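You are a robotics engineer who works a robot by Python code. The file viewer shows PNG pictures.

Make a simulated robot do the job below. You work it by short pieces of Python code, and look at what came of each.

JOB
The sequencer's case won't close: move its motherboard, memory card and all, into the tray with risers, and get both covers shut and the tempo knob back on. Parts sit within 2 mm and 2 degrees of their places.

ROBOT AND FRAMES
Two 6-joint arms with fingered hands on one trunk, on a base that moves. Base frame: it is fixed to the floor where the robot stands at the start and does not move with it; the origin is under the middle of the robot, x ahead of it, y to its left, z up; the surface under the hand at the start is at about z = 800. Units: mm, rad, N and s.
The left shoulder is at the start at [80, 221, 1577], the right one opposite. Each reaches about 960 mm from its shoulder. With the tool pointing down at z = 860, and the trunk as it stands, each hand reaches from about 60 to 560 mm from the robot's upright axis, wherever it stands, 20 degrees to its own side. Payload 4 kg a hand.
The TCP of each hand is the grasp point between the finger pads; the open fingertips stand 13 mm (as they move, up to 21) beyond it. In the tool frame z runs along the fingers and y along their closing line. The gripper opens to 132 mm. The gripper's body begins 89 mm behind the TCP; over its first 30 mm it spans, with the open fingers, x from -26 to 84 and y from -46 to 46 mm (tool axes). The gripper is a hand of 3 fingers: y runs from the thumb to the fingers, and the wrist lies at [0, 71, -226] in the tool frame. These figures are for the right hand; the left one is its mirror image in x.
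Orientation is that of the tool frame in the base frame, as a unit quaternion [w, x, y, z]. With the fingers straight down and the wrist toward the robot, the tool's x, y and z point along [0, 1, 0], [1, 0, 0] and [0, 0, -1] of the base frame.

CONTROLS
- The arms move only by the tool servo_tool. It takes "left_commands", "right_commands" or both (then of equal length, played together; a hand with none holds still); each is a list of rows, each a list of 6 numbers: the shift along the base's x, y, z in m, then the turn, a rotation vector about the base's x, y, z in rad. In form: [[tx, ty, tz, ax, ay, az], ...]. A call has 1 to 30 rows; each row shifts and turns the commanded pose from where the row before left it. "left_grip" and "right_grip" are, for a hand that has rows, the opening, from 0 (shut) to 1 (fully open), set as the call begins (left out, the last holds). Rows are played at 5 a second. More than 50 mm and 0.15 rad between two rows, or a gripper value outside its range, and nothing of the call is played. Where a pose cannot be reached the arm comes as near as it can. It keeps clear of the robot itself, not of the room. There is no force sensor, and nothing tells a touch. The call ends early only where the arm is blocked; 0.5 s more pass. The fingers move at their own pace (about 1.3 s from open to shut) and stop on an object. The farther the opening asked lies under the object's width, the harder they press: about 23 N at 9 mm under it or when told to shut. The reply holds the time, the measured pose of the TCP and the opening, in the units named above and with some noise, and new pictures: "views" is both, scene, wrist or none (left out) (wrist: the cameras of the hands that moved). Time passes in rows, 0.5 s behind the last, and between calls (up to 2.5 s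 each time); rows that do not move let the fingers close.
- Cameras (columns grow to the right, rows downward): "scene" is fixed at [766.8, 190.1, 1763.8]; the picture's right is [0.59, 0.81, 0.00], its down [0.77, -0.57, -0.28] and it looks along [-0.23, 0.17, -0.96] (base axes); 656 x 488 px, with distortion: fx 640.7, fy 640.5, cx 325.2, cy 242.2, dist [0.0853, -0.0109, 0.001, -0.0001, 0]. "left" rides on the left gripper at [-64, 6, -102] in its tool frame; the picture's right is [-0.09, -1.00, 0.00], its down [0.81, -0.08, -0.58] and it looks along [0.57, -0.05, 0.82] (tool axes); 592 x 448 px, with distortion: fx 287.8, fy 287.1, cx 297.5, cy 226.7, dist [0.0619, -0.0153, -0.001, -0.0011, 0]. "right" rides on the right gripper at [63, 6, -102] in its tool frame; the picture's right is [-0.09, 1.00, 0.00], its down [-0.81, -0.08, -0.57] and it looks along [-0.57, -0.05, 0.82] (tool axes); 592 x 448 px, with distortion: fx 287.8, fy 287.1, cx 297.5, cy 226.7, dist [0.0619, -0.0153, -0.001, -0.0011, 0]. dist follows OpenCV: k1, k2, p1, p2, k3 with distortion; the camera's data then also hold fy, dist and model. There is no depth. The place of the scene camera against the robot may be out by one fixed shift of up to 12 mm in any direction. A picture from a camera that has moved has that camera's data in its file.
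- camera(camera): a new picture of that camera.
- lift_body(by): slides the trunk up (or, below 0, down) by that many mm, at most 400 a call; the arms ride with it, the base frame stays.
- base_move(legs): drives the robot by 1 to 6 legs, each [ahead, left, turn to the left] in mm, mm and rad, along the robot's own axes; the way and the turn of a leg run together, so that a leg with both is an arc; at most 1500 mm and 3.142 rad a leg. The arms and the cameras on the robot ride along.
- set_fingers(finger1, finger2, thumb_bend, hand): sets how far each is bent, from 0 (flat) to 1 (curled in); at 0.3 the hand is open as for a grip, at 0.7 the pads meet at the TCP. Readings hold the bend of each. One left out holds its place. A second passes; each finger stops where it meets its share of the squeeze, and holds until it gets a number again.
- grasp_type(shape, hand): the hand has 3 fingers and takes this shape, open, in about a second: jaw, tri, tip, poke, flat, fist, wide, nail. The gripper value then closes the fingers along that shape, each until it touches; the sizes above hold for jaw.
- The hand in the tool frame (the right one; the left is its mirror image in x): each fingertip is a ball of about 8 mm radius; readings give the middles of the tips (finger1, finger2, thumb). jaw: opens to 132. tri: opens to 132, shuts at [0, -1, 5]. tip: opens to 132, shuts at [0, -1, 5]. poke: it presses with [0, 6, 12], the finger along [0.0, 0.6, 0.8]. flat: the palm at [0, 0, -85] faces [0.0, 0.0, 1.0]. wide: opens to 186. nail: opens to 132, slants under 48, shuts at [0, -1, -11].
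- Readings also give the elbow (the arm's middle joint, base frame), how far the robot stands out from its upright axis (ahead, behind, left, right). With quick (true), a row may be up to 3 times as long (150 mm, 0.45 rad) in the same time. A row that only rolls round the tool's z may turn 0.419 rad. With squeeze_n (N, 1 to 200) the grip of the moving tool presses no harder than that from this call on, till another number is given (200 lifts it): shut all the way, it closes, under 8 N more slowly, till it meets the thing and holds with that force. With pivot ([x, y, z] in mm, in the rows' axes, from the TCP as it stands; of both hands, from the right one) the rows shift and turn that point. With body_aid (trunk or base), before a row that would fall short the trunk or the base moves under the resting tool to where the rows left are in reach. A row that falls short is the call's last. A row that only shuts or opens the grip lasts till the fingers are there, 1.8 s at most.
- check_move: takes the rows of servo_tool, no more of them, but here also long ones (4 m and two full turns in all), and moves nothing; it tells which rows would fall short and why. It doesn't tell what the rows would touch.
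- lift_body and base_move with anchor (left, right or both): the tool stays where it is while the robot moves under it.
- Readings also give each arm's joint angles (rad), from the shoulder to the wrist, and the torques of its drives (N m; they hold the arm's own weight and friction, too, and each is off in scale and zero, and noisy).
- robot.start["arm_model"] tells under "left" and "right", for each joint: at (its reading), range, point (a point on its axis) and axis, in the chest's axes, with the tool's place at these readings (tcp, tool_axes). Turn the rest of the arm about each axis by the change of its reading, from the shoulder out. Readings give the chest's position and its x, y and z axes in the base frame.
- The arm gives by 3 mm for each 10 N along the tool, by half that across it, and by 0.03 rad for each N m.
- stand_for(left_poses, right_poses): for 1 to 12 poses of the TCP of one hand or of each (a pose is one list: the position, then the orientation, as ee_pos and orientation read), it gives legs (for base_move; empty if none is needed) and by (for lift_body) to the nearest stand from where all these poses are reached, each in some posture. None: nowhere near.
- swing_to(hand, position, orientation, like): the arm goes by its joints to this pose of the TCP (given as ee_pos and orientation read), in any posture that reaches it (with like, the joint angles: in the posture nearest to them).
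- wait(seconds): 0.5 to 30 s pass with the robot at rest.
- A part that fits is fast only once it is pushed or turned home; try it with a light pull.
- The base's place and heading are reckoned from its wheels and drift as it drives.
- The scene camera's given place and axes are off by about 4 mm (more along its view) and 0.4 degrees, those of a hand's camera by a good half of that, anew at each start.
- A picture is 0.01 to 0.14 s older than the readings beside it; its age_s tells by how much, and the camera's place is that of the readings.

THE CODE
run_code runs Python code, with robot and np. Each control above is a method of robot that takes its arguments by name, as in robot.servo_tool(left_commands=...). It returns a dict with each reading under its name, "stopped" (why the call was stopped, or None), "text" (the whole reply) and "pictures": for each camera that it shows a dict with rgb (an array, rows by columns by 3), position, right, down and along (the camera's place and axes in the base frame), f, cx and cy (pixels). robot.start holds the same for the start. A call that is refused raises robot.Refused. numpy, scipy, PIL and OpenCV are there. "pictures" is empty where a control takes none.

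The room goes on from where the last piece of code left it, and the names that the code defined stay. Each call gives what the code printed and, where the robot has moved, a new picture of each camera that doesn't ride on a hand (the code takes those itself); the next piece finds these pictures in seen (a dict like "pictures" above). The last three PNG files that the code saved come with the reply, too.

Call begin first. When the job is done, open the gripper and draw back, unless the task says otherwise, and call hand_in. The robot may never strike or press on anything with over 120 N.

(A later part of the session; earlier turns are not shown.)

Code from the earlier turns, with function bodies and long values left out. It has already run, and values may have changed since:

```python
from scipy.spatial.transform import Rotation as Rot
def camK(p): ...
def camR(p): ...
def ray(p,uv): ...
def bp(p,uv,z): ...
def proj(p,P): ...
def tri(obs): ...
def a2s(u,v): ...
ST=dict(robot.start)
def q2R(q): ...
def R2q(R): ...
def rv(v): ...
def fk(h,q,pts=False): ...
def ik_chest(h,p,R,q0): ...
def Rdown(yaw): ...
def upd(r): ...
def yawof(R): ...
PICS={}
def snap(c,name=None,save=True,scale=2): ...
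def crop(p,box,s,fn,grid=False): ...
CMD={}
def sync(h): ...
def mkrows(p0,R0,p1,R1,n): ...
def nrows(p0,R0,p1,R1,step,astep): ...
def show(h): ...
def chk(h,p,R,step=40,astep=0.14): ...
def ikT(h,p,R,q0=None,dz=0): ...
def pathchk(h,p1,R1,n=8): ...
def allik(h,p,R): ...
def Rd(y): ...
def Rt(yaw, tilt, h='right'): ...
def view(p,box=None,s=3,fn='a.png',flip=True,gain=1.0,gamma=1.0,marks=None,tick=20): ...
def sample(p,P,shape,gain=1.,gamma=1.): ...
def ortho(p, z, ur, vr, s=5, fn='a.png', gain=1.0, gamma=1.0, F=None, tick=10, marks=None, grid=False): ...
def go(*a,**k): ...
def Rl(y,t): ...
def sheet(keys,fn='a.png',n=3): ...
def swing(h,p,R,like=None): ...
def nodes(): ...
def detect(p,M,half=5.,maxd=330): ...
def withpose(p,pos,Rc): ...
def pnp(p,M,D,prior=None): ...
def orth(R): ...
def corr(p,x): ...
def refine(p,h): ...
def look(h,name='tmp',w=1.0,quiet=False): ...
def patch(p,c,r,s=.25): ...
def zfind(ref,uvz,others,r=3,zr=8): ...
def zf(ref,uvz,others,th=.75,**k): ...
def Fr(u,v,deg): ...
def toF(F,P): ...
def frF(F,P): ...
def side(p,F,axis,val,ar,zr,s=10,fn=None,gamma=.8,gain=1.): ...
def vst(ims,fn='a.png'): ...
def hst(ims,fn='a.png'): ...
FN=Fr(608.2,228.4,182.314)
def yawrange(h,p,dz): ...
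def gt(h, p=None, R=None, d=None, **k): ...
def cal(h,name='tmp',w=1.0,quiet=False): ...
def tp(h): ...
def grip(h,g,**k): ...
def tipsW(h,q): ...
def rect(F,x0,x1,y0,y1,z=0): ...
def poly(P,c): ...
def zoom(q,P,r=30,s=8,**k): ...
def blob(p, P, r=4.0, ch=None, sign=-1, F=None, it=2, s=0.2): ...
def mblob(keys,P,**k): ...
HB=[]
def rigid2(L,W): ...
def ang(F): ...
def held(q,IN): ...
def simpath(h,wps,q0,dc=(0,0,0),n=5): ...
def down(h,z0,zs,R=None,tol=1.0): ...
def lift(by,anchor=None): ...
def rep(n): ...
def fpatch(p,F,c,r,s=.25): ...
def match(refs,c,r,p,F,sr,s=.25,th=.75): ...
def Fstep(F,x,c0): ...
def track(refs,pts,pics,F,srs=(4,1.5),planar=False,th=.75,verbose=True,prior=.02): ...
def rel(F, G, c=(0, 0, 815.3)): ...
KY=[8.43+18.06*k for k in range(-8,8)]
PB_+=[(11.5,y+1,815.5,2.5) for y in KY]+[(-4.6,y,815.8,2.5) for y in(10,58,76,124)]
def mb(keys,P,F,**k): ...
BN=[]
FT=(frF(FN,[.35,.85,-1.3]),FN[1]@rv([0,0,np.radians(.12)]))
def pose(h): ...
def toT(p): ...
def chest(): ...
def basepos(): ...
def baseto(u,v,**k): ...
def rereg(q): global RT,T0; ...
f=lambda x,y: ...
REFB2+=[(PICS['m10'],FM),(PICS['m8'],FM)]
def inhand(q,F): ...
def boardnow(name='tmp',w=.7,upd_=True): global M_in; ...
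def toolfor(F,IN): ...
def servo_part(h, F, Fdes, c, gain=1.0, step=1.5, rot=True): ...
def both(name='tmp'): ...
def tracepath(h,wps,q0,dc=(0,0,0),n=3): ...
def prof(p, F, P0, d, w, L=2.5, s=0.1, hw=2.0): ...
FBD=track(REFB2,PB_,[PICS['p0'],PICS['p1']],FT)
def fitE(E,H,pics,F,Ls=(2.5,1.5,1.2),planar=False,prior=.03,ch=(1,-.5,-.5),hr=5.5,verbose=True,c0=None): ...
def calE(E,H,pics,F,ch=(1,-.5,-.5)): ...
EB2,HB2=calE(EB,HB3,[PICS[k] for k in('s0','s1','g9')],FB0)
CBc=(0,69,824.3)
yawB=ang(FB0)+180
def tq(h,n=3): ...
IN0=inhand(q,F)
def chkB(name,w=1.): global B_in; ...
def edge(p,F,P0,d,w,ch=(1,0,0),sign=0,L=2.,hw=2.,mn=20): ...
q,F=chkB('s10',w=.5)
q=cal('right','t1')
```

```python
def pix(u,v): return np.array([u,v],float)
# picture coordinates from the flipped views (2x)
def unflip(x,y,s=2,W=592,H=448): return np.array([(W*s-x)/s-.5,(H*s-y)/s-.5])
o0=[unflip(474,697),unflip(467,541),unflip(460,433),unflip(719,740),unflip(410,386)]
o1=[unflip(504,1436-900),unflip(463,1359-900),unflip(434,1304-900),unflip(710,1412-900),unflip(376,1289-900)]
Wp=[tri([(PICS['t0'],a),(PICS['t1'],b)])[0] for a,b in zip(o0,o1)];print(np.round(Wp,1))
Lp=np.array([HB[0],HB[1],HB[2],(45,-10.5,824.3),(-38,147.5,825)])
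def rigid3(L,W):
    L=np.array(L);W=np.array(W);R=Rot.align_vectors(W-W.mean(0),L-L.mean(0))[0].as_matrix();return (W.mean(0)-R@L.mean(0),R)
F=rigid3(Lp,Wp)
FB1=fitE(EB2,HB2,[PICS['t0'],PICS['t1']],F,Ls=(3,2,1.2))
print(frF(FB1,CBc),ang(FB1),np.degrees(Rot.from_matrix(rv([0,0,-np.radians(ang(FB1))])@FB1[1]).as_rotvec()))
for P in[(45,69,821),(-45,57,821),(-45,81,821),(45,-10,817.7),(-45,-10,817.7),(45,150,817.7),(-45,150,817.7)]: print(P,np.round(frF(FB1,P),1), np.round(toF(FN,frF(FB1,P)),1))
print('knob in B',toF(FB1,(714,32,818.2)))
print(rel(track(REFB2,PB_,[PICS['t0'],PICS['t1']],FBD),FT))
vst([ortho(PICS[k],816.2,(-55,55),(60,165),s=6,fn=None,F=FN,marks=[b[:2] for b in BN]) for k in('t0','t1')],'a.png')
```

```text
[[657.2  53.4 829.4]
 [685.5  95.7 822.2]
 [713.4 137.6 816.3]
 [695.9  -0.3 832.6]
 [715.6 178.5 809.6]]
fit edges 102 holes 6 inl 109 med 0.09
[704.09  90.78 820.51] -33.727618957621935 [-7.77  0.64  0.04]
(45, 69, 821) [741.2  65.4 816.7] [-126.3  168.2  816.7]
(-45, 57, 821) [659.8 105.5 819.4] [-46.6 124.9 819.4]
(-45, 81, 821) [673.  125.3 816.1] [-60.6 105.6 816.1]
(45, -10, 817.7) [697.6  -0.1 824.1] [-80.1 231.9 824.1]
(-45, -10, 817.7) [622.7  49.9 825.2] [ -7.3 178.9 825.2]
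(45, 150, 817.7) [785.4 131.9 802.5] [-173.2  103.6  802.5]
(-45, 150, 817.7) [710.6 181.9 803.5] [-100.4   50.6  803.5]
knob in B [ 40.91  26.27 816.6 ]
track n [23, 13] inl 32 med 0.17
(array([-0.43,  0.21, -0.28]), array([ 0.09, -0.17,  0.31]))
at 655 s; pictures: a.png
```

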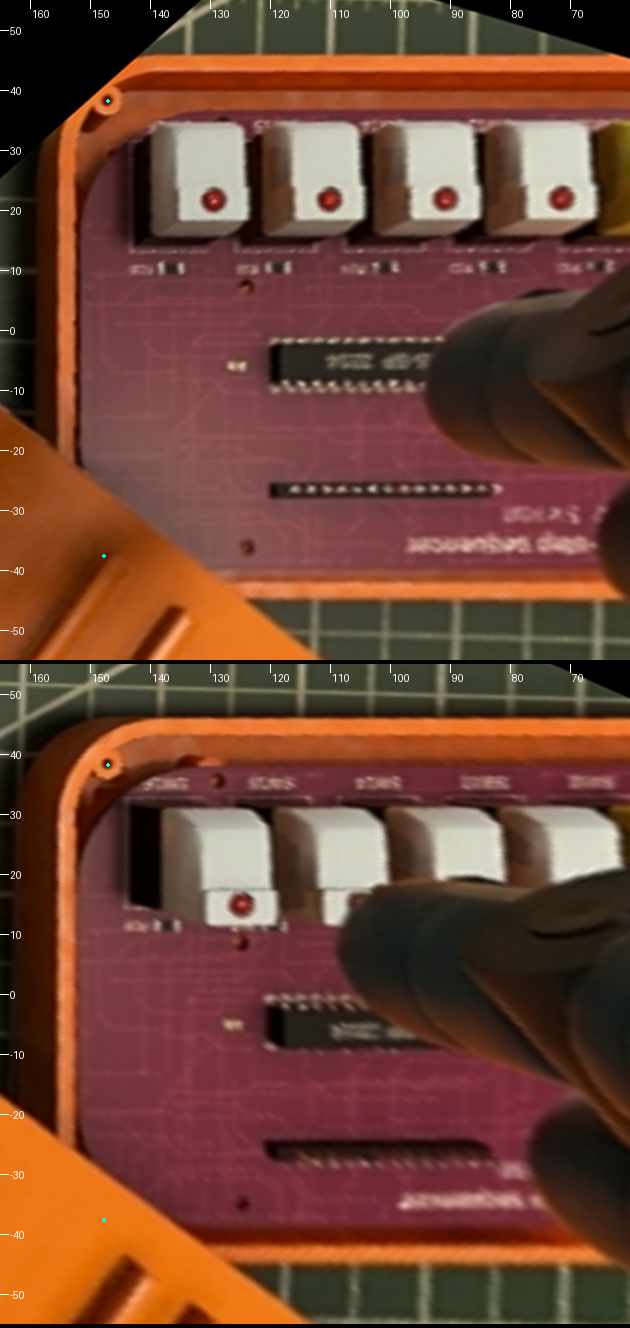

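```python
RB=np.array([[0,-1,0],[-1,0,0],[0,0,-1.]])   # tool axes in the part frame
Rg=FB1[1]@RB
def PB(z,y=101,x=.2): return frF(FB1,(x,y,z))
gt('right',PB(870),Rg,step=15,astep=.06,quiet=True)
grip('right',.73)
q=cal('right','t2')
gt('right',PB(846),Rg,step=6,quiet=True)
grip('right',.705)
q=cal('right','t3');F=fitE(EB2,HB2,[q],FB1);print(rel(F,FB1,CBc),np.round(toF(F,tipsW('right',q)),1).tolist(),tq('right'))
view(q,s=2,fn='a.png')
```

```text
right w 94.3 [[11.9, 55.1, 5.2], [-12.0, 56.1, 5.5], [0.1, -56.9, 3.7]] [0.41, 0.41, 0.42] t 659.4
t2 n 115 tcp read [727.25 120.33 862.6 ] vis [726.16 121.45 861.04] yaw 146.19/146.07 w 95.6
   off [-0.06 -0.65  1.16] [-0.04 -0.31 -0.15]
right w 93.0 [[12.0, 54.1, 6.1], [-11.1, 54.1, 4.8], [0.9, -55.0, 4.7]] [0.42, 0.42, 0.42] t 662.4
t3 n 88 tcp read [723.58 117.72 838.  ] vis [723.53 118.23 838.71] yaw 146.19/146.08 w 93.1
   off [0.06 0.49 0.13] [ 0.09 -0.47  0.04]
fit edges 41 holes 2 inl 42 med 0.10
(array([-0.06, -0.03, -0.54]), array([ 0.31, -0.45, -0.03])) [[-52.7, 87.7, 842.7], [-53.2, 111.2, 842.9], [55.9, 98.9, 842.0]] [-2.13 13.59  0.25  6.32 -0.51  0.06  0.13]
at 665 s; pictures: scene, a.png
```

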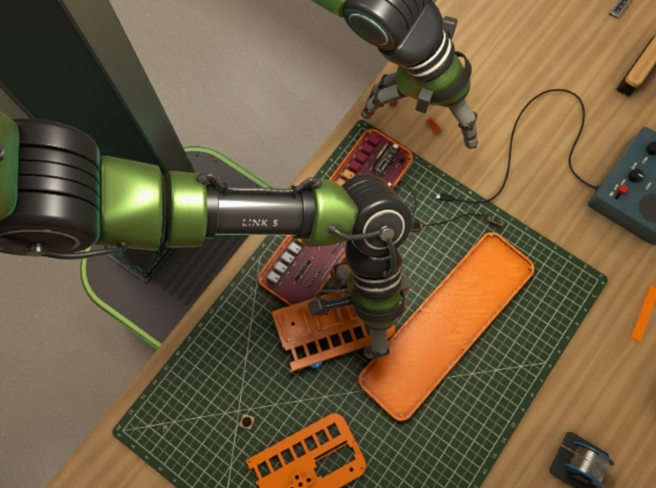

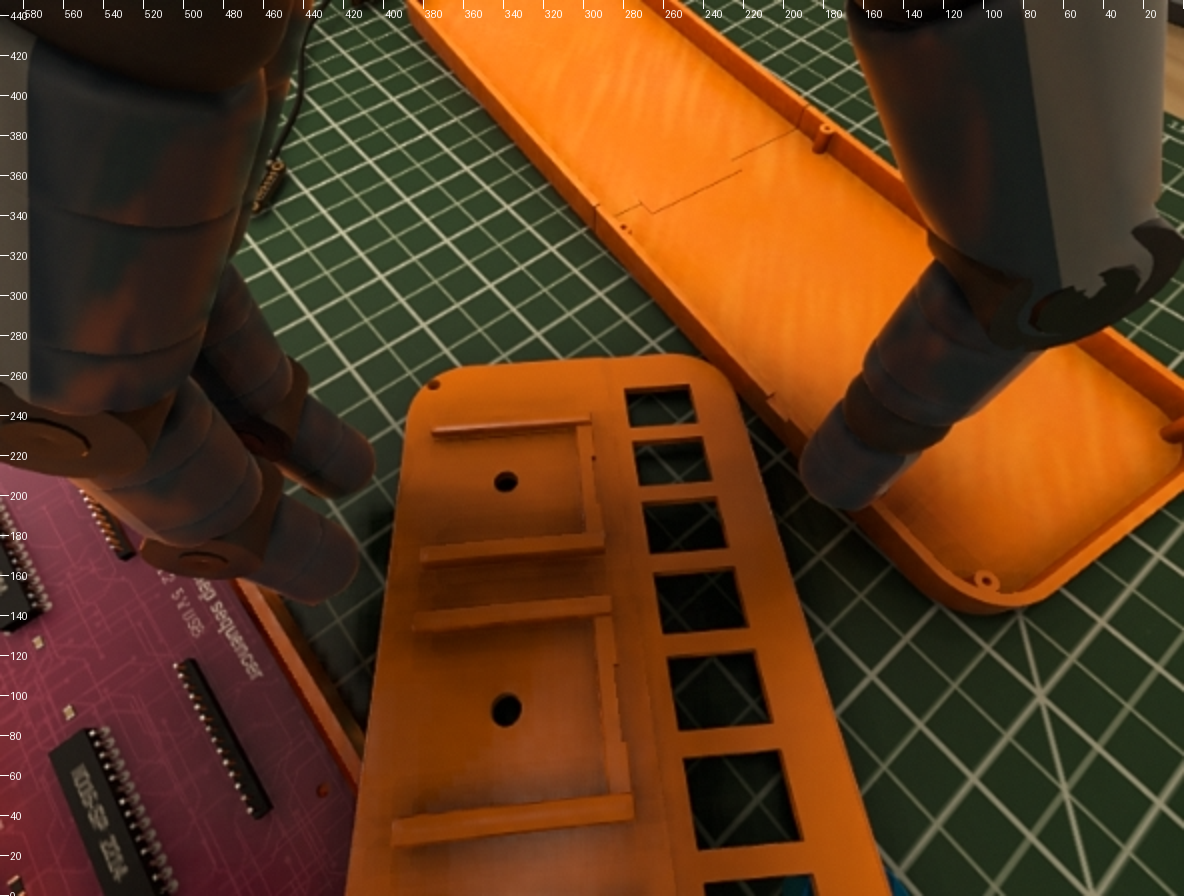

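```python
grip('right',.735)
for z in (836,831,828,826.6):
    gt('right',PB(z,101.5,-.3),Rg,step=2.5,quiet=True)
    t_=tq('right',2);q=cal('right','t4',w=0,quiet=True);F=fitE(EB2,HB2,[q],FB1,verbose=False)
    print(z,q['n'],rel(F,FB1,CBc),np.round(toF(F,tipsW('right',q)),1).tolist(),t_)
view(q,s=2,fn='a.png')
```

```text
right w 97.2 [[12.2, 56.3, 6.2], [-12.8, 56.0, 5.0], [0.0, -57.2, 4.3]] [0.41, 0.41, 0.41] t 665.5
836 79 (array([-0.04, -0.  , -0.61]), array([ 0.39, -0.51, -0.01])) [[-56.3, 88.7, 830.8], [-56.2, 113.7, 831.9], [57.1, 101.5, 831.9]] [-2.01 14.14  0.12  6.31 -0.55  0.15  0.17]
831 72 (array([-0.02,  0.  , -0.64]), array([ 0.4 , -0.49,  0.01])) [[-57.4, 90.5, 825.1], [-57.0, 115.5, 826.2], [56.9, 102.6, 826.3]] [-2.16 13.99  0.19  6.19 -0.5   0.07  0.15]
828 70 (array([-0.01,  0.01, -0.69]), array([ 0.41, -0.48,  0.02])) [[-57.0, 89.6, 823.2], [-56.6, 114.6, 824.1], [57.3, 101.8, 823.9]] [-2.12 13.89  0.18  6.2  -0.47  0.04  0.14]
826.6 70 (array([-0.02,  0.02, -0.64]), array([ 0.39, -0.45,  0.03])) [[-56.2, 88.7, 821.7], [-56.0, 113.7, 822.8], [56.9, 102.0, 822.4]] [-2.07 13.92  0.11  6.08 -0.49  0.06  0.16]
at 674 s; pictures: scene, a.png
```

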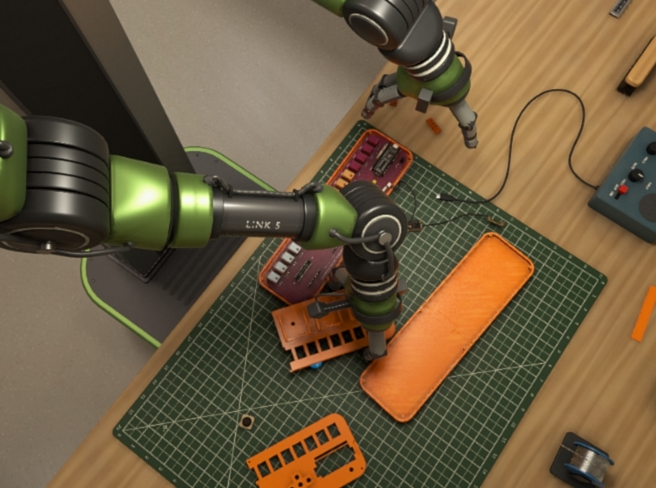

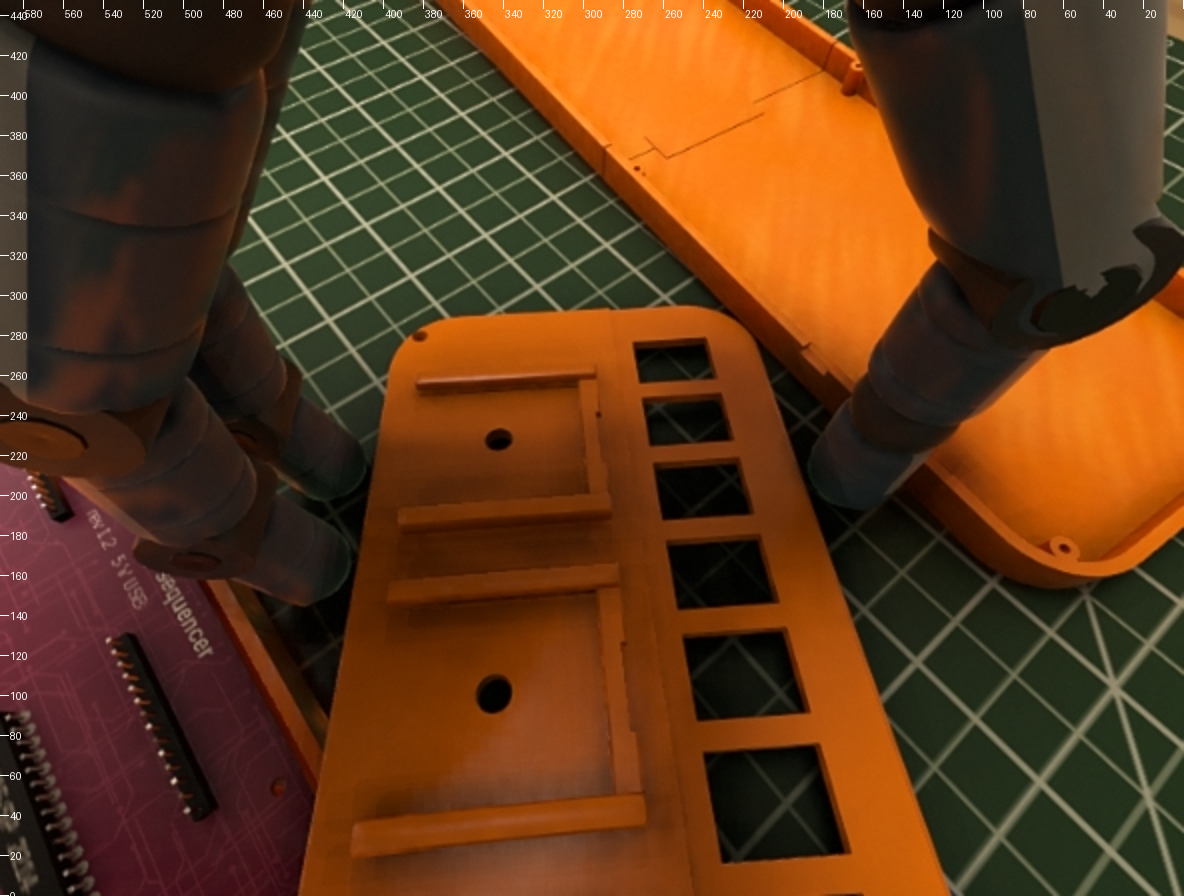

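```python
gt('right',PB(825.4,101.5,.1),Rg,step=2.5,quiet=True);print(tq('right',2))
grip('right',.5,squeeze_n=12)
q=look('right','t5');F=fitE(EB2,HB2,[q],FB1);print(rel(F,FB1,CBc),np.round(toF(F,tipsW('right',q)),1).tolist(),ST['right_joint torques'])
IN0=inhand(q,F);B_in=IN0
go('right',d=(0,0,10),step=1.5,quiet=True)
q,F=chkB('t6')
view(q,s=2,fn='a.png')
```

```text
[-2.32 13.66  0.24  5.89 -0.31  0.3   0.33]
right w 83.7 [[11.7, 51.6, 5.5], [-12.4, 51.7, 4.7], [-0.2, -50.5, 4.0]] [0.43, 0.43, 0.46] t 676.2
t5 n 69 tcp read [723.05 117.37 818.3 ] vis [722.04 117.94 817.85] yaw 146.01/146.11 w 83.3
fit edges 39 holes 2 inl 34 med 0.20
(array([-1.03,  0.21, -0.2 ]), array([ 0.73, -0.92,  0.36])) [[-50.7, 90.1, 821.6], [-50.5, 114.2, 822.1], [51.5, 101.1, 820.7]] [-1.72, 13.09, 0.02, 5.57, -0.66, 0.0, 0.15]
fit edges 39 holes 2 inl 30 med 0.15
t6 n 71 tcp [721.76 117.12 826.8 ] w 83.2 slip (array([ 0.08, -0.09, -1.01]), array([ 1.58, -0.07, -0.03])) tips [[-50.8, 90.1, 822.1], [-50.7, 114.2, 821.9], [52.6, 100.9, 820.6]]
at 680 s; pictures: scene, a.png
```

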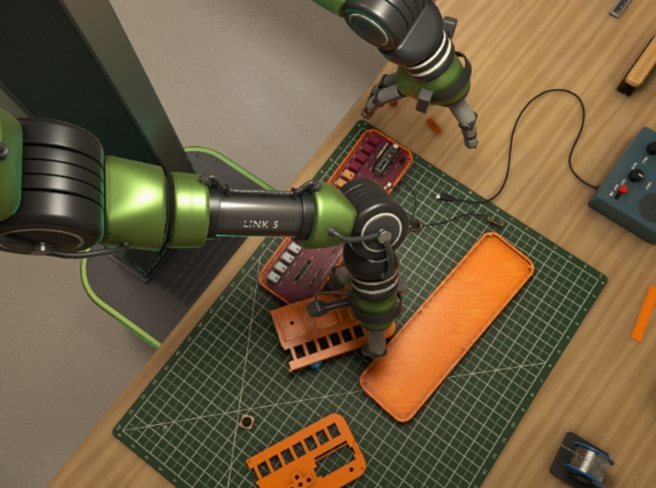

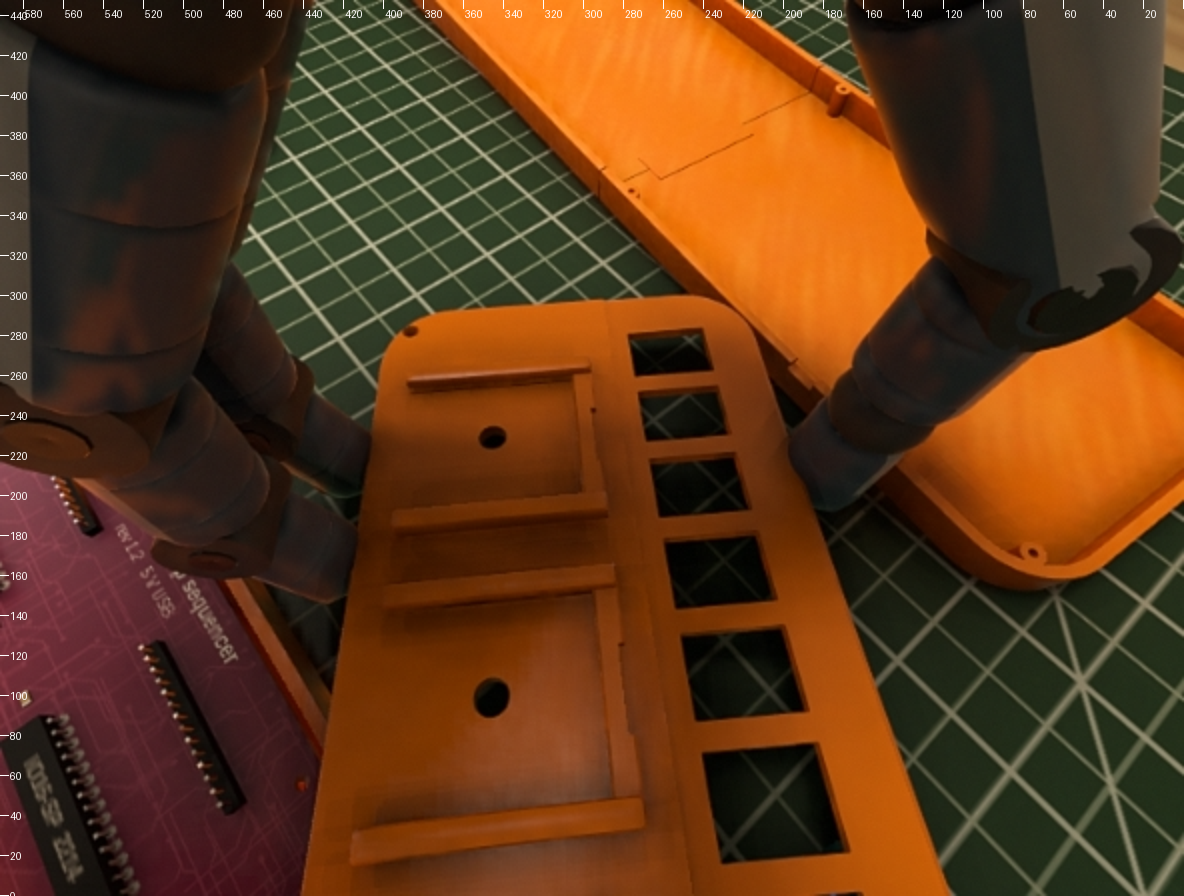

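```python
def Bpose(u,v,z,deg,c=(0,101,824.3)):
    R=rv([0,0,np.radians(deg)]);return (np.array([u,v,z])-R@np.array(c),R)
def mvB(Fd,step=4,astep=.025):
    p,R=toolfor(Fd,B_in);gt('right',p,R,step=step,astep=astep,quiet=True)
def safe(q,F):
    s=rel(F,held(q,IN0),(0,101,824.3));assert ST['right_grip_width']>81 and abs(s[0][2])<1.5 and abs(s[1][0])<4,s
go('right',d=(0,0,8),step=2,quiet=True)
q,F=chkB('t7',w=.5);safe(q,F)
mvB(Bpose(722,120,838,-34),step=2,astep=.015)
q,F=chkB('t8',w=.5);safe(q,F)
mvB(Bpose(722,120,838,-65))
q,F=chkB('t9',w=.5);safe(q,F)
sheet(['t7','t8','t9'],'a.png')
```

```text
fit edges 38 holes 2 inl 28 med 0.25
t7 n 71 tcp [721.03 117.7  834.6 ] w 83.2 slip (array([ 0.08, -0.09, -1.04]), array([ 1.6 , -0.04, -0.04])) tips [[-50.8, 90.1, 822.1], [-50.7, 114.2, 821.9], [52.6, 100.9, 820.6]]
fit edges 36 holes 2 inl 28 med 0.21
t8 n 54 tcp [723.18 119.32 838.92] w 83.2 slip (array([ 0.02, -0.15, -1.05]), array([ 1.72, -0.33, -0.2 ])) tips [[-50.8, 90.0, 822.3], [-50.7, 114.1, 822.1], [52.6, 101.1, 820.3]]
fit edges 34 holes 2 inl 25 med 0.20
t9 n 54 tcp [722.92 121.5  839.31] w 83.2 slip (array([ 0.05, -0.18, -1.08]), array([ 1.8 ,  0.08, -0.07])) tips [[-50.7, 90.2, 821.9], [-50.6, 114.3, 821.7], [52.6, 101.0, 820.7]]
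at 689 s; pictures: scene, a.png
```

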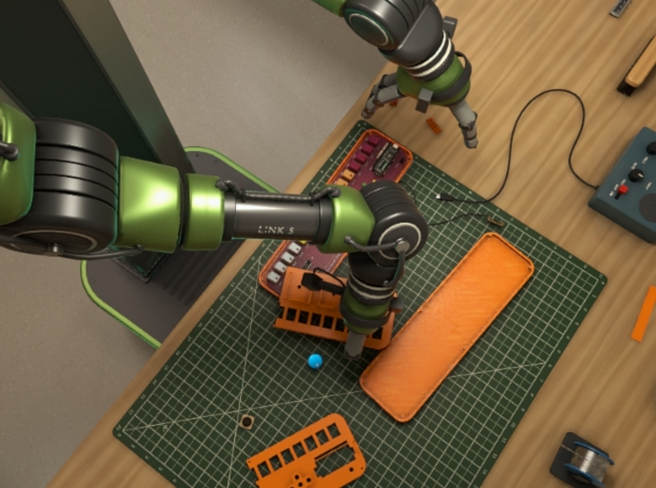

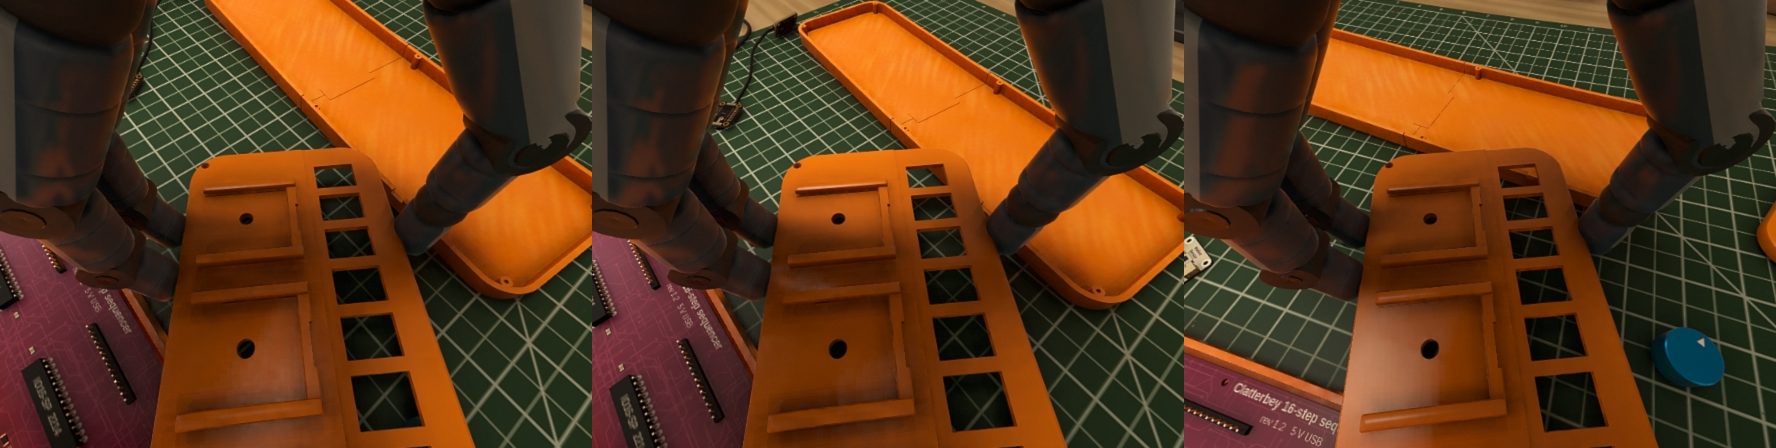

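```python
for i,a in enumerate((-100,-140,-177.5)):
    mvB(Bpose(724,120,839,a))
    q,F=chkB('t1%d'%i,w=.5);safe(q,F);print(ST['right_joint angles'])
sheet(['t10','t11','t12'],'a.png')
```

```text
fit edges 34 holes 2 inl 23 med 0.21
t10 n 74 tcp [725.11 121.22 838.96] w 83.2 slip (array([ 0.07, -0.22, -1.28]), array([ 0.57,  0.16, -0.23])) tips [[-50.8, 90.1, 822.5], [-50.8, 114.2, 822.8], [52.5, 101.2, 821.6]]
[-0.623, 0.374, 0.0, 0.782, -0.408, -1.702, -0.682]
fit edges 34 holes 2 inl 29 med 0.11
t11 n 78 tcp [725.74 120.74 839.78] w 83.2 slip (array([ 0.01, -0.2 , -1.26]), array([ 1.92, -0.11, -0.07])) tips [[-50.7, 90.2, 822.2], [-50.6, 114.3, 821.9], [52.7, 101.0, 820.6]]
[-0.538, 0.424, 0.0, 0.705, -0.061, -1.801, -0.124]
right pos [726.35 119.15 839.6 ] yaw 2.5 z [ 0.03  0.05 -1.  ] w 83.2 q [-0.445, 0.361, 0.0, 0.805, 0.305, -1.761, 0.384]
  err [ 3.11  0.22 -1.14]
fit edges 37 holes 2 inl 31 med 0.21
t12 n 91 tcp [726.52 121.03 839.27] w 83.2 slip (array([ 0.06, -0.19, -1.39]), array([ 2.25,  0.11, -0.05])) tips [[-50.7, 90.2, 822.0], [-50.6, 114.3, 821.6], [52.7, 101.0, 820.8]]
[-0.443, 0.36, 0.0, 0.806, 0.304, -1.763, 0.382]
at 709 s; pictures: scene, a.png
```

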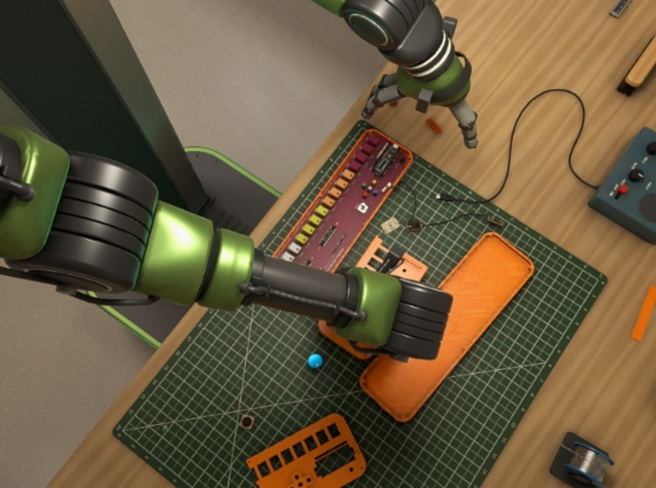

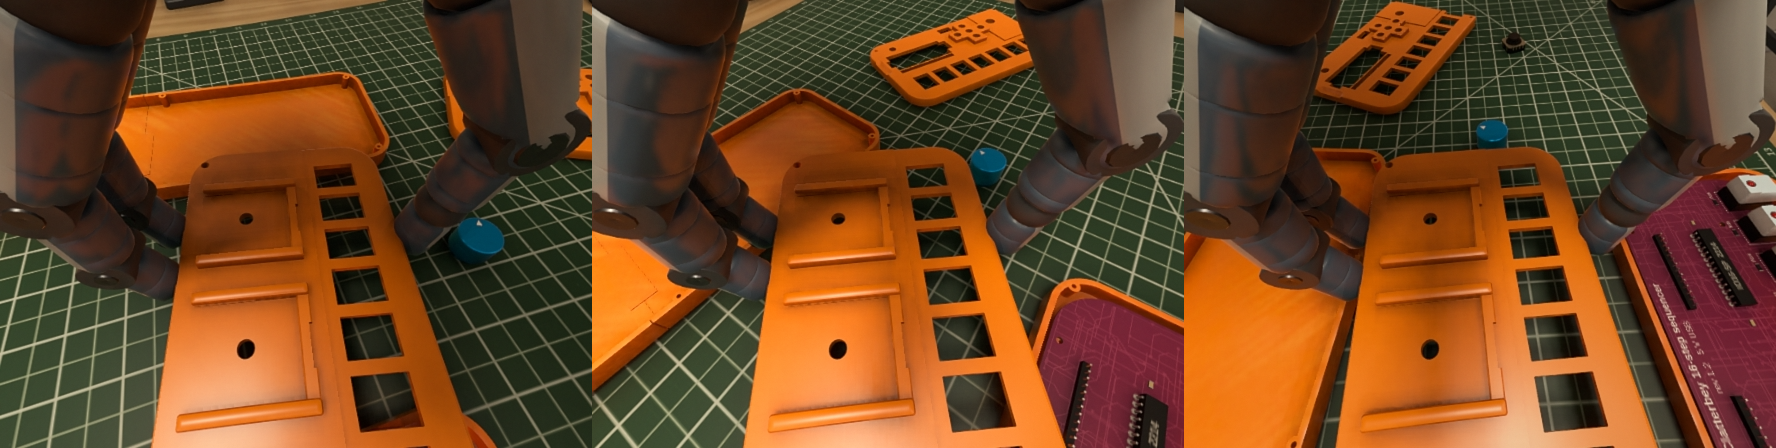

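```python
print(CMD['left'][0],ST['left_joint angles'],pathchk('left',(625,320,885),Rl(197,10)))
go('left',(625,320,885),Rl(197,10),step=5,astep=.02)
ql=cal('left','u0l')
q,F=chkB('u0',w=.5);safe(q,F)
F2=fitE(EB2,HB2,[q,ql],F);print(rel(F2,F,(0,101,824.3)))
hst([view(ql,s=2,fn=None).crop((200,0,1100,896)),view(q,s=2,fn=None).crop((200,0,1100,896))],'a.png')
```

```text
[640.35 370.21 940.6 ] [0.038, -0.443, 0.0, 1.969, -0.162, -0.838, -2.892] (True, np.float64(0.12028440646406935), array([-0.02, -0.47,  0.  ,  1.8 , -0.09, -0.63, -2.74]), np.float64(8.776686427721153e-12))
left pos [625.16 320.36 885.2 ] yaw -163.1 z [ 0.05 -0.16 -0.98] w 130.3 q [-0.04, -0.475, 0.0, 1.812, -0.119, -0.621, -2.707]
  err [0.16 0.36 0.2 ]
u0l n 108 tcp read [625.52 319.52 883.  ] vis [624.8  321.55 883.82] yaw -163.09/-162.99 w 130.3
   off [ 0.2  -1.55  1.18] [-0.17  0.22 -0.01]
fit edges 37 holes 2 inl 31 med 0.20
u0 n 88 tcp [726.56 121.11 839.31] w 83.2 slip (array([ 0.05, -0.19, -1.41]), array([ 2.26,  0.09, -0.06])) tips [[-50.7, 90.2, 822.1], [-50.6, 114.3, 821.6], [52.6, 101.0, 820.8]]
fit edges 75 holes 5 inl 68 med 0.17
(array([ 0.01, -0.02,  0.17]), array([-0.24,  0.22, -0.01]))
at 715 s; pictures: scene, a.png
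```

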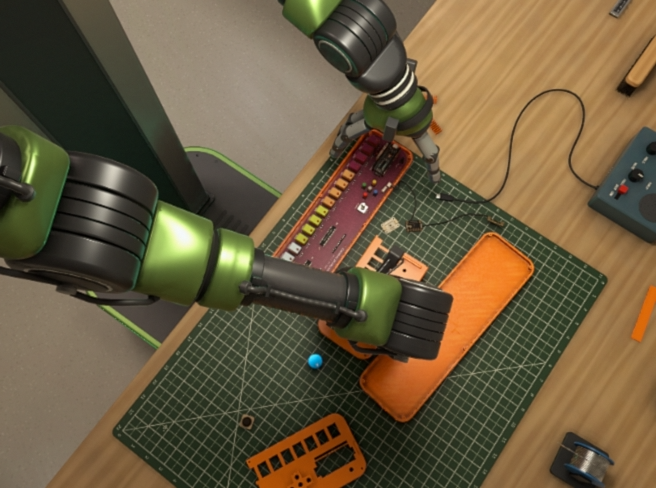

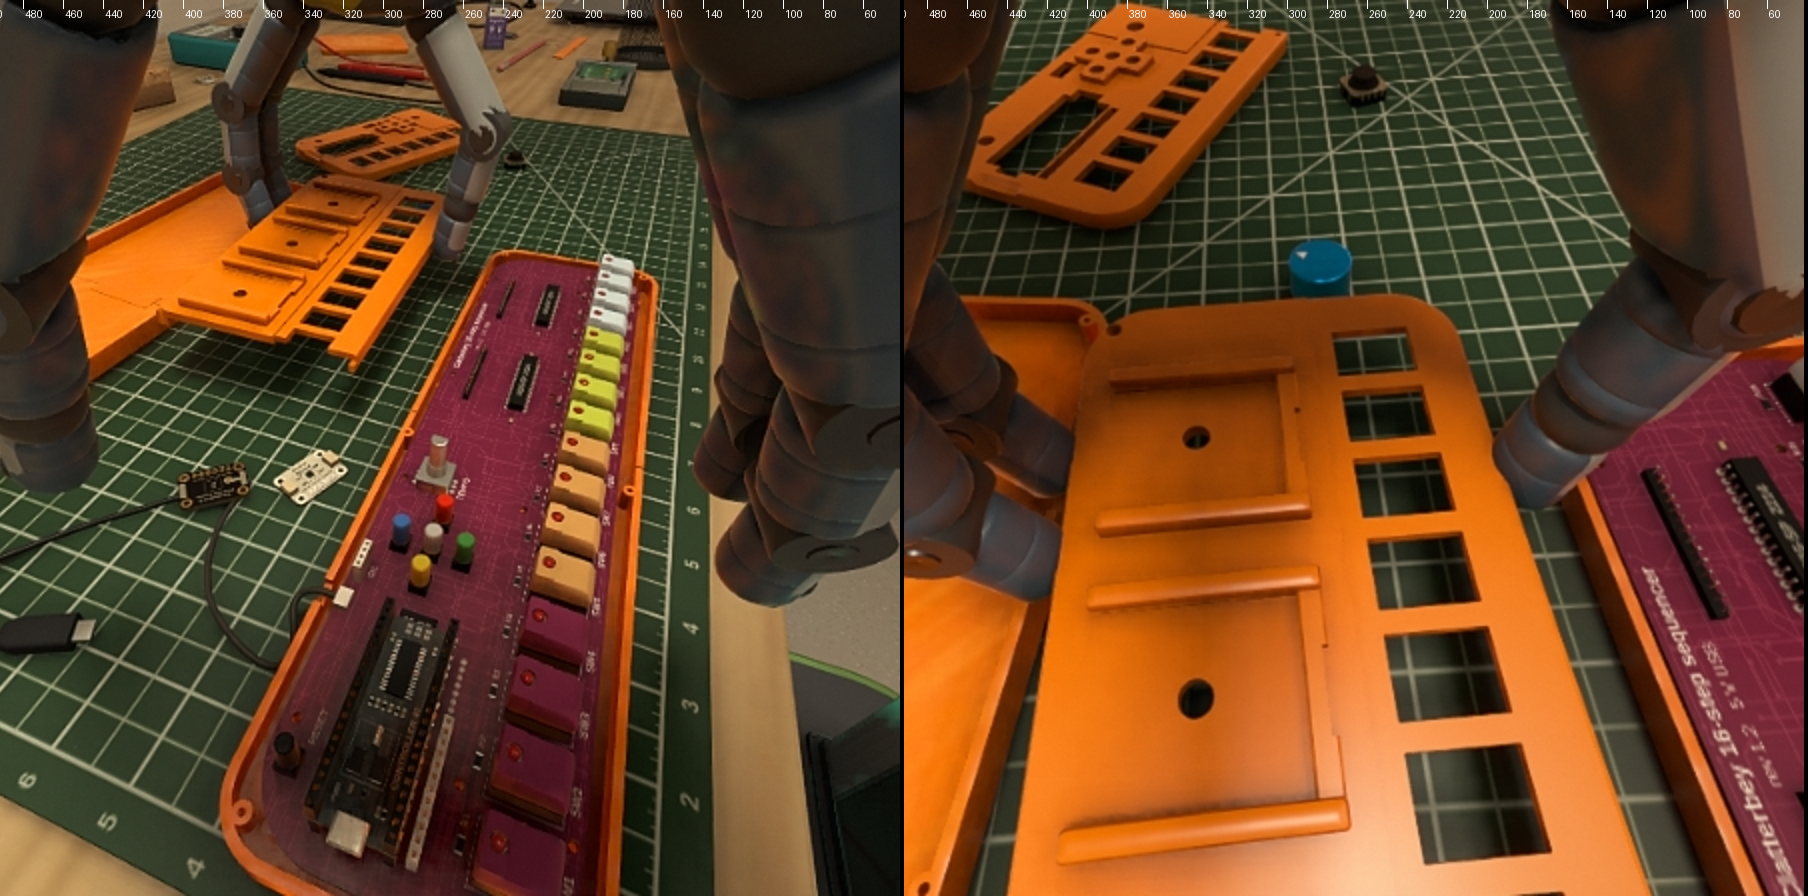

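```python
B_in=inhand(q,F2)
FBD=track(REFB2,PB_,[ql,PICS['p0']],FBD);print(rel(FBD,FT))
def shift(F,x=0,y=0,z=0,deg=0,c=(0,69,824.3)):
    R=F[1]@rv([0,0,np.radians(deg)]);return (frF(F,c)+F[1]@np.array([x,y,z],float)-R@np.array(c,float),R)
def level(F,z0=-1.3,c=(0,69,824.3)):
    R=rv([0,0,np.radians(ang(F))]);p=frF(F,c);p[2]=c[2]+z0;return (p-R@np.array(c,float),R)
FBt=level(shift(FBD,-.15,-.14,0,.07));print(rel(FBt,FT,CBc))
mvB(Bpose(724,120,849,-177.5),step=2)
mvB(shift(FBt,z=26),step=4)
q,F=chkB('u1',w=.5);safe(q,F)
mvB(shift(FBt,z=18),step=2)
def both(name,Ft,w=.7):
    global B_in
    q=cal('right',name,w=w,quiet=True);ql=look('left',name+'l',w=0,quiet=True)
    G=held(q,B_in);F=fitE(EB2,HB2,[q,ql],G,Ls=(1.5,1.2))
    print(name,'n',q['n'],ql['n'],'w',ST['right_grip_width'],'pred',rel(G,Ft,CBc),'fit',rel(F,Ft,CBc),'tq',ST['right_joint torques'])
    return q,ql,G,F
q,ql,G,F=both('u2',FBt)
hst([view(ql,s=2,fn=None).crop((200,0,1100,896)),view(q,s=2,fn=None).crop((200,0,1100,896))],'a.png')
```

```text
track n [57, 57] inl 110 med 0.14
(array([-0.62,  0.23, -0.05]), array([0.04, 0.08, 0.27]))
(array([-1.08,  0.08, -0.  ]), array([0.  , 0.  , 0.34]))
right pos [727.12 118.27 850.6 ] yaw 2.5 z [ 0.02  0.06 -1.  ] w 83.2 q [-0.438, 0.34, 0.0, 0.867, 0.311, -1.806, 0.387]
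  err [ 3.82 -0.63  0.06]
right pos [617.89 125.33 848.1 ] yaw 2.5 z [ 0.02  0.06 -1.  ] w 83.2 q [-0.586, 0.052, 0.0, 1.253, 0.401, -1.85, 0.56]
  err [ 5.14 -0.17 -2.44]
fit edges 37 holes 2 inl 28 med 0.17
u1 n 103 tcp [617.45 126.66 848.95] w 83.2 slip (array([-0.02, -0.21, -1.71]), array([ 2.54,  0.09, -0.12])) tips [[-50.7, 90.1, 822.3], [-50.6, 114.2, 821.7], [52.7, 101.0, 820.9]]
right pos [616.74 123.71 842.4 ] yaw 2.5 z [ 0.03  0.07 -1.  ] w 83.2 q [-0.579, 0.054, 0.0, 1.234, 0.403, -1.829, 0.541]
  err [ 4.05 -1.77 -0.44]
fit edges 80 holes 4 inl 70 med 0.13
u2 n 103 120 w 83.2 pred (array([-4.4 ,  0.14, 17.59]), array([-0.55,  0.42,  0.11])) fit (array([-4.36,  0.13, 17.87]), array([-1.04,  0.16,  0.18])) tq [-2.09, 10.8, 0.14, 6.54, 0.34, -0.2, 0.17]
at 725 s; pictures: scene, a.png
```

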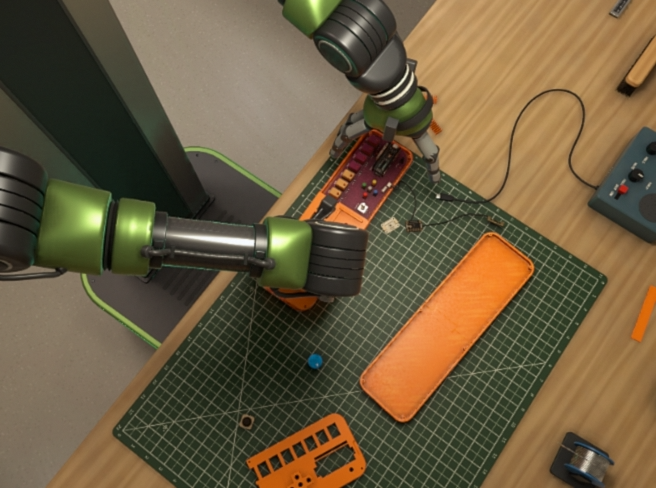

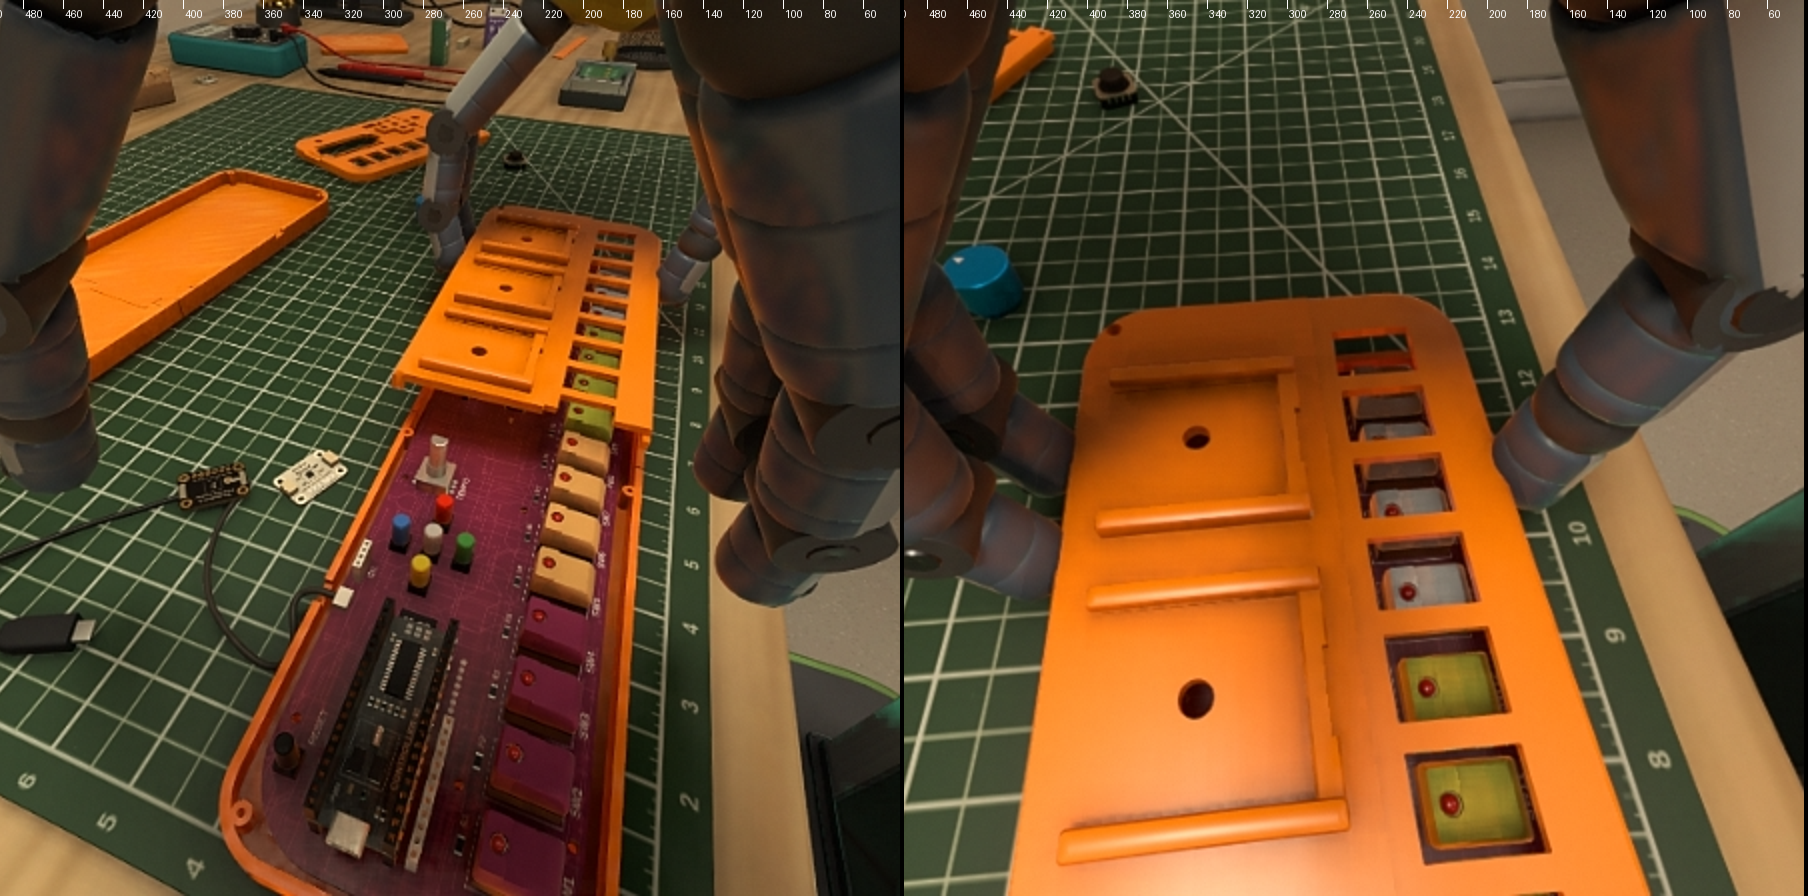

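```python
print('left only',rel(fitE(EB2,HB2,[ql],F,Ls=(1.5,1.2)),FBt,CBc));print('right only',rel(fitE(EB2,HB2,[q],F,Ls=(1.5,1.2)),FBt,CBc))
servo_part('right',F,shift(FBt,z=15),CBc,step=1.5);B_in=inhand(q,F)
q,ql,G,F=both('u3',FBt)
servo_part('right',F,shift(FBt,z=11),CBc,step=1.5);B_in=inhand(q,F)
q,ql,G,F=both('u4',FBt)
print(rel(track(REFB2,PB_,[ql],FBD),FT))
hst([view(ql,(230,200,400,380),s=5,fn=None),view(q,s=2,fn=None).crop((200,0,1100,896))],'a.png')
```

```text
fit edges 42 holes 2 inl 46 med 0.13
left only (array([-4.2 ,  0.95, 17.91]), array([-0.98,  0.73,  0.12]))
fit edges 38 holes 2 inl 30 med 0.19
right only (array([-4.37,  0.12, 17.69]), array([-0.62,  0.47,  0.13]))
right pos [612.34 123.75 839.7 ] yaw 2.5 z [ 0.02  0.05 -1.  ] w 83.2 q [-0.593, 0.054, 0.0, 1.222, 0.4, -1.822, 0.557]
  err [ 4.11 -1.67 -0.86]
fit edges 79 holes 4 inl 67 med 0.18
u3 n 90 123 w 83.2 pred (array([ 0.05, -0.41, 13.92]), array([-0.13,  0.04,  0.16])) fit (array([ 0.05, -0.41, 13.98]), array([-0.28, -0.07,  0.16])) tq [-2.19, 10.83, 0.13, 6.53, 0.36, -0.2, 0.16]
right pos [613.4  122.46 836.5 ] yaw 2.5 z [ 0.03  0.04 -1.  ] w 83.2 q [-0.597, 0.056, 0.0, 1.213, 0.394, -1.813, 0.56]
  err [ 5.19 -2.55 -1.24]
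fit edges 80 holes 4 inl 64 med 0.24
u4 n 90 123 w 83.2 pred (array([-0.22,  0.01, 12.01]), array([0.17, 0.15, 0.16])) fit (array([-0.16, -0.01, 12.16]), array([0.19, 0.23, 0.14])) tq [-1.77, 10.37, 0.03, 6.68, 0.33, -0.25, 0.16]
track n [17] inl 16 med 0.21
(array([-0.76,  0.37,  0.06]), array([0.3 , 0.44, 0.36]))
at 728 s; pictures: scene, a.png
```

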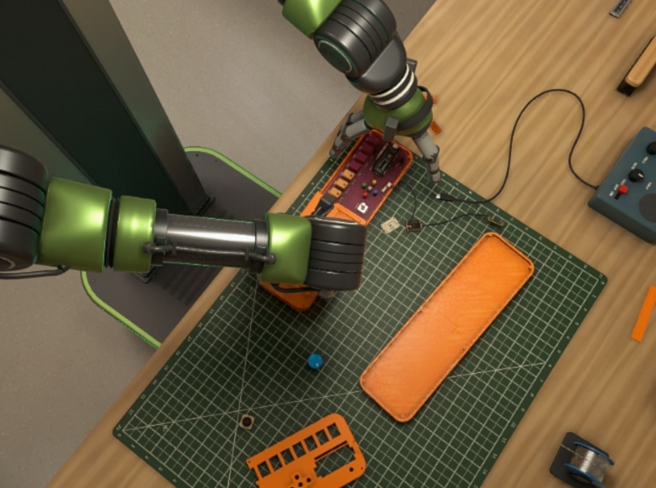

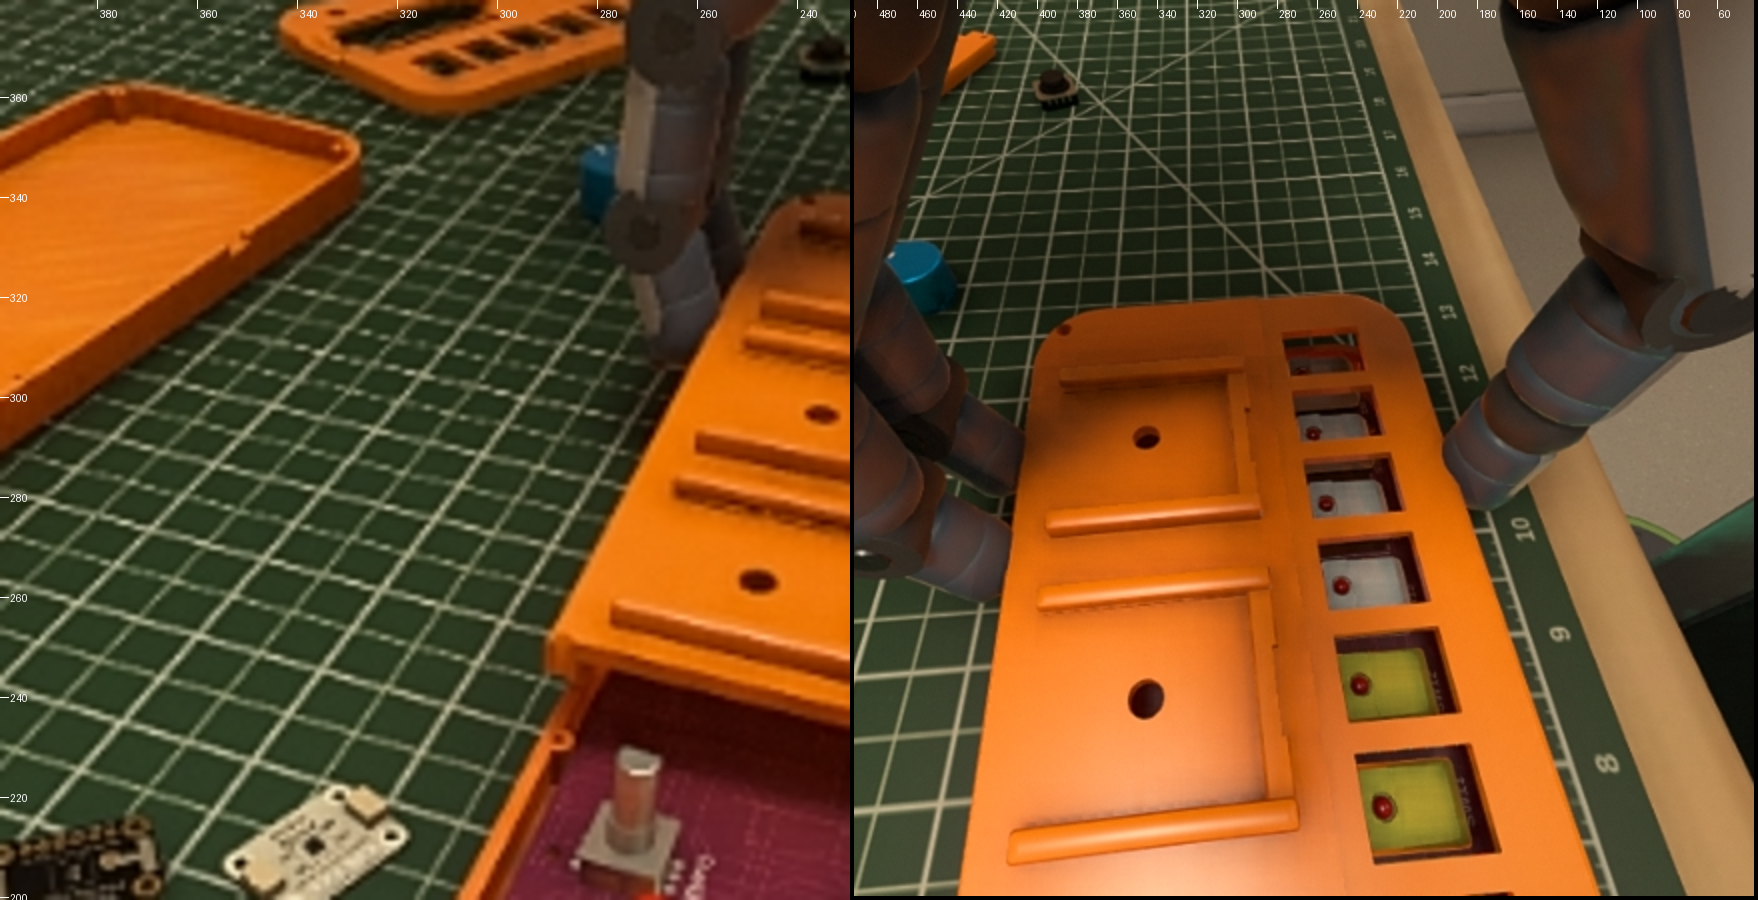

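```python
CH_LED=(1,-1,0)
LED=[]
for y in KY[8:]:
    ob=[]
    for p,F_ in REFB2+[(PICS['t0'],FBD),(PICS['u0l'],FBD),(PICS['p0'],FBD)]:
        b=blob(p,(19,y,829.),r=3.2,F=F_,ch=(0,1,0),it=3)
        if b is not None and np.linalg.norm(b[:2]-(19,y))<1.5:
            c=toF(F_,p['position']);d=(b-c)/np.linalg.norm(b-c);ob.append((c,d))
    A=sum(np.eye(3)-np.outer(d,d) for c,d in ob);bb=sum((np.eye(3)-np.outer(d,d))@c for c,d in ob)
    X=np.linalg.solve(A,bb);LED.append(X);print(round(y,2),len(ob),X)
LED=np.array(LED);lx=np.median(LED[:,0]);lz=np.median(LED[:,2]);ly=np.median(LED[:,1]-KY[8:]);print(lx,ly,lz)
def ledchk(q,F_,ys):
    o=[]
    for y in ys:
        P=np.array((lx,y+ly,lz));b=blob(q,P,r=3.0,F=F_,ch=(0,1,0),it=3)
        o.append(None if b is None else np.round((b-P)[:2],2).tolist())
    return o
print(ledchk(q,FBD,KY[10:15]))
```

```text
8.43 12 [ 18.33   8.18 829.74]
26.49 12 [ 18.43  26.22 829.74]
44.55 12 [ 18.49  44.26 829.76]
62.61 12 [ 18.56  62.31 829.75]
80.67 12 [ 18.63  80.33 829.77]
98.73 11 [ 18.7   98.39 829.74]
116.79 11 [ 18.76 116.42 829.76]
134.85 11 [ 18.86 134.46 829.75]
18.59247149650502 -0.31690112414714733 829.7496284500714
[[-0.32, 0.04], [-0.21, 0.02], [-0.15, -0.1], [-0.06, -0.04], [0.01, -0.09]]
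at 728 s; pictures: none, as the robot has not moved
```

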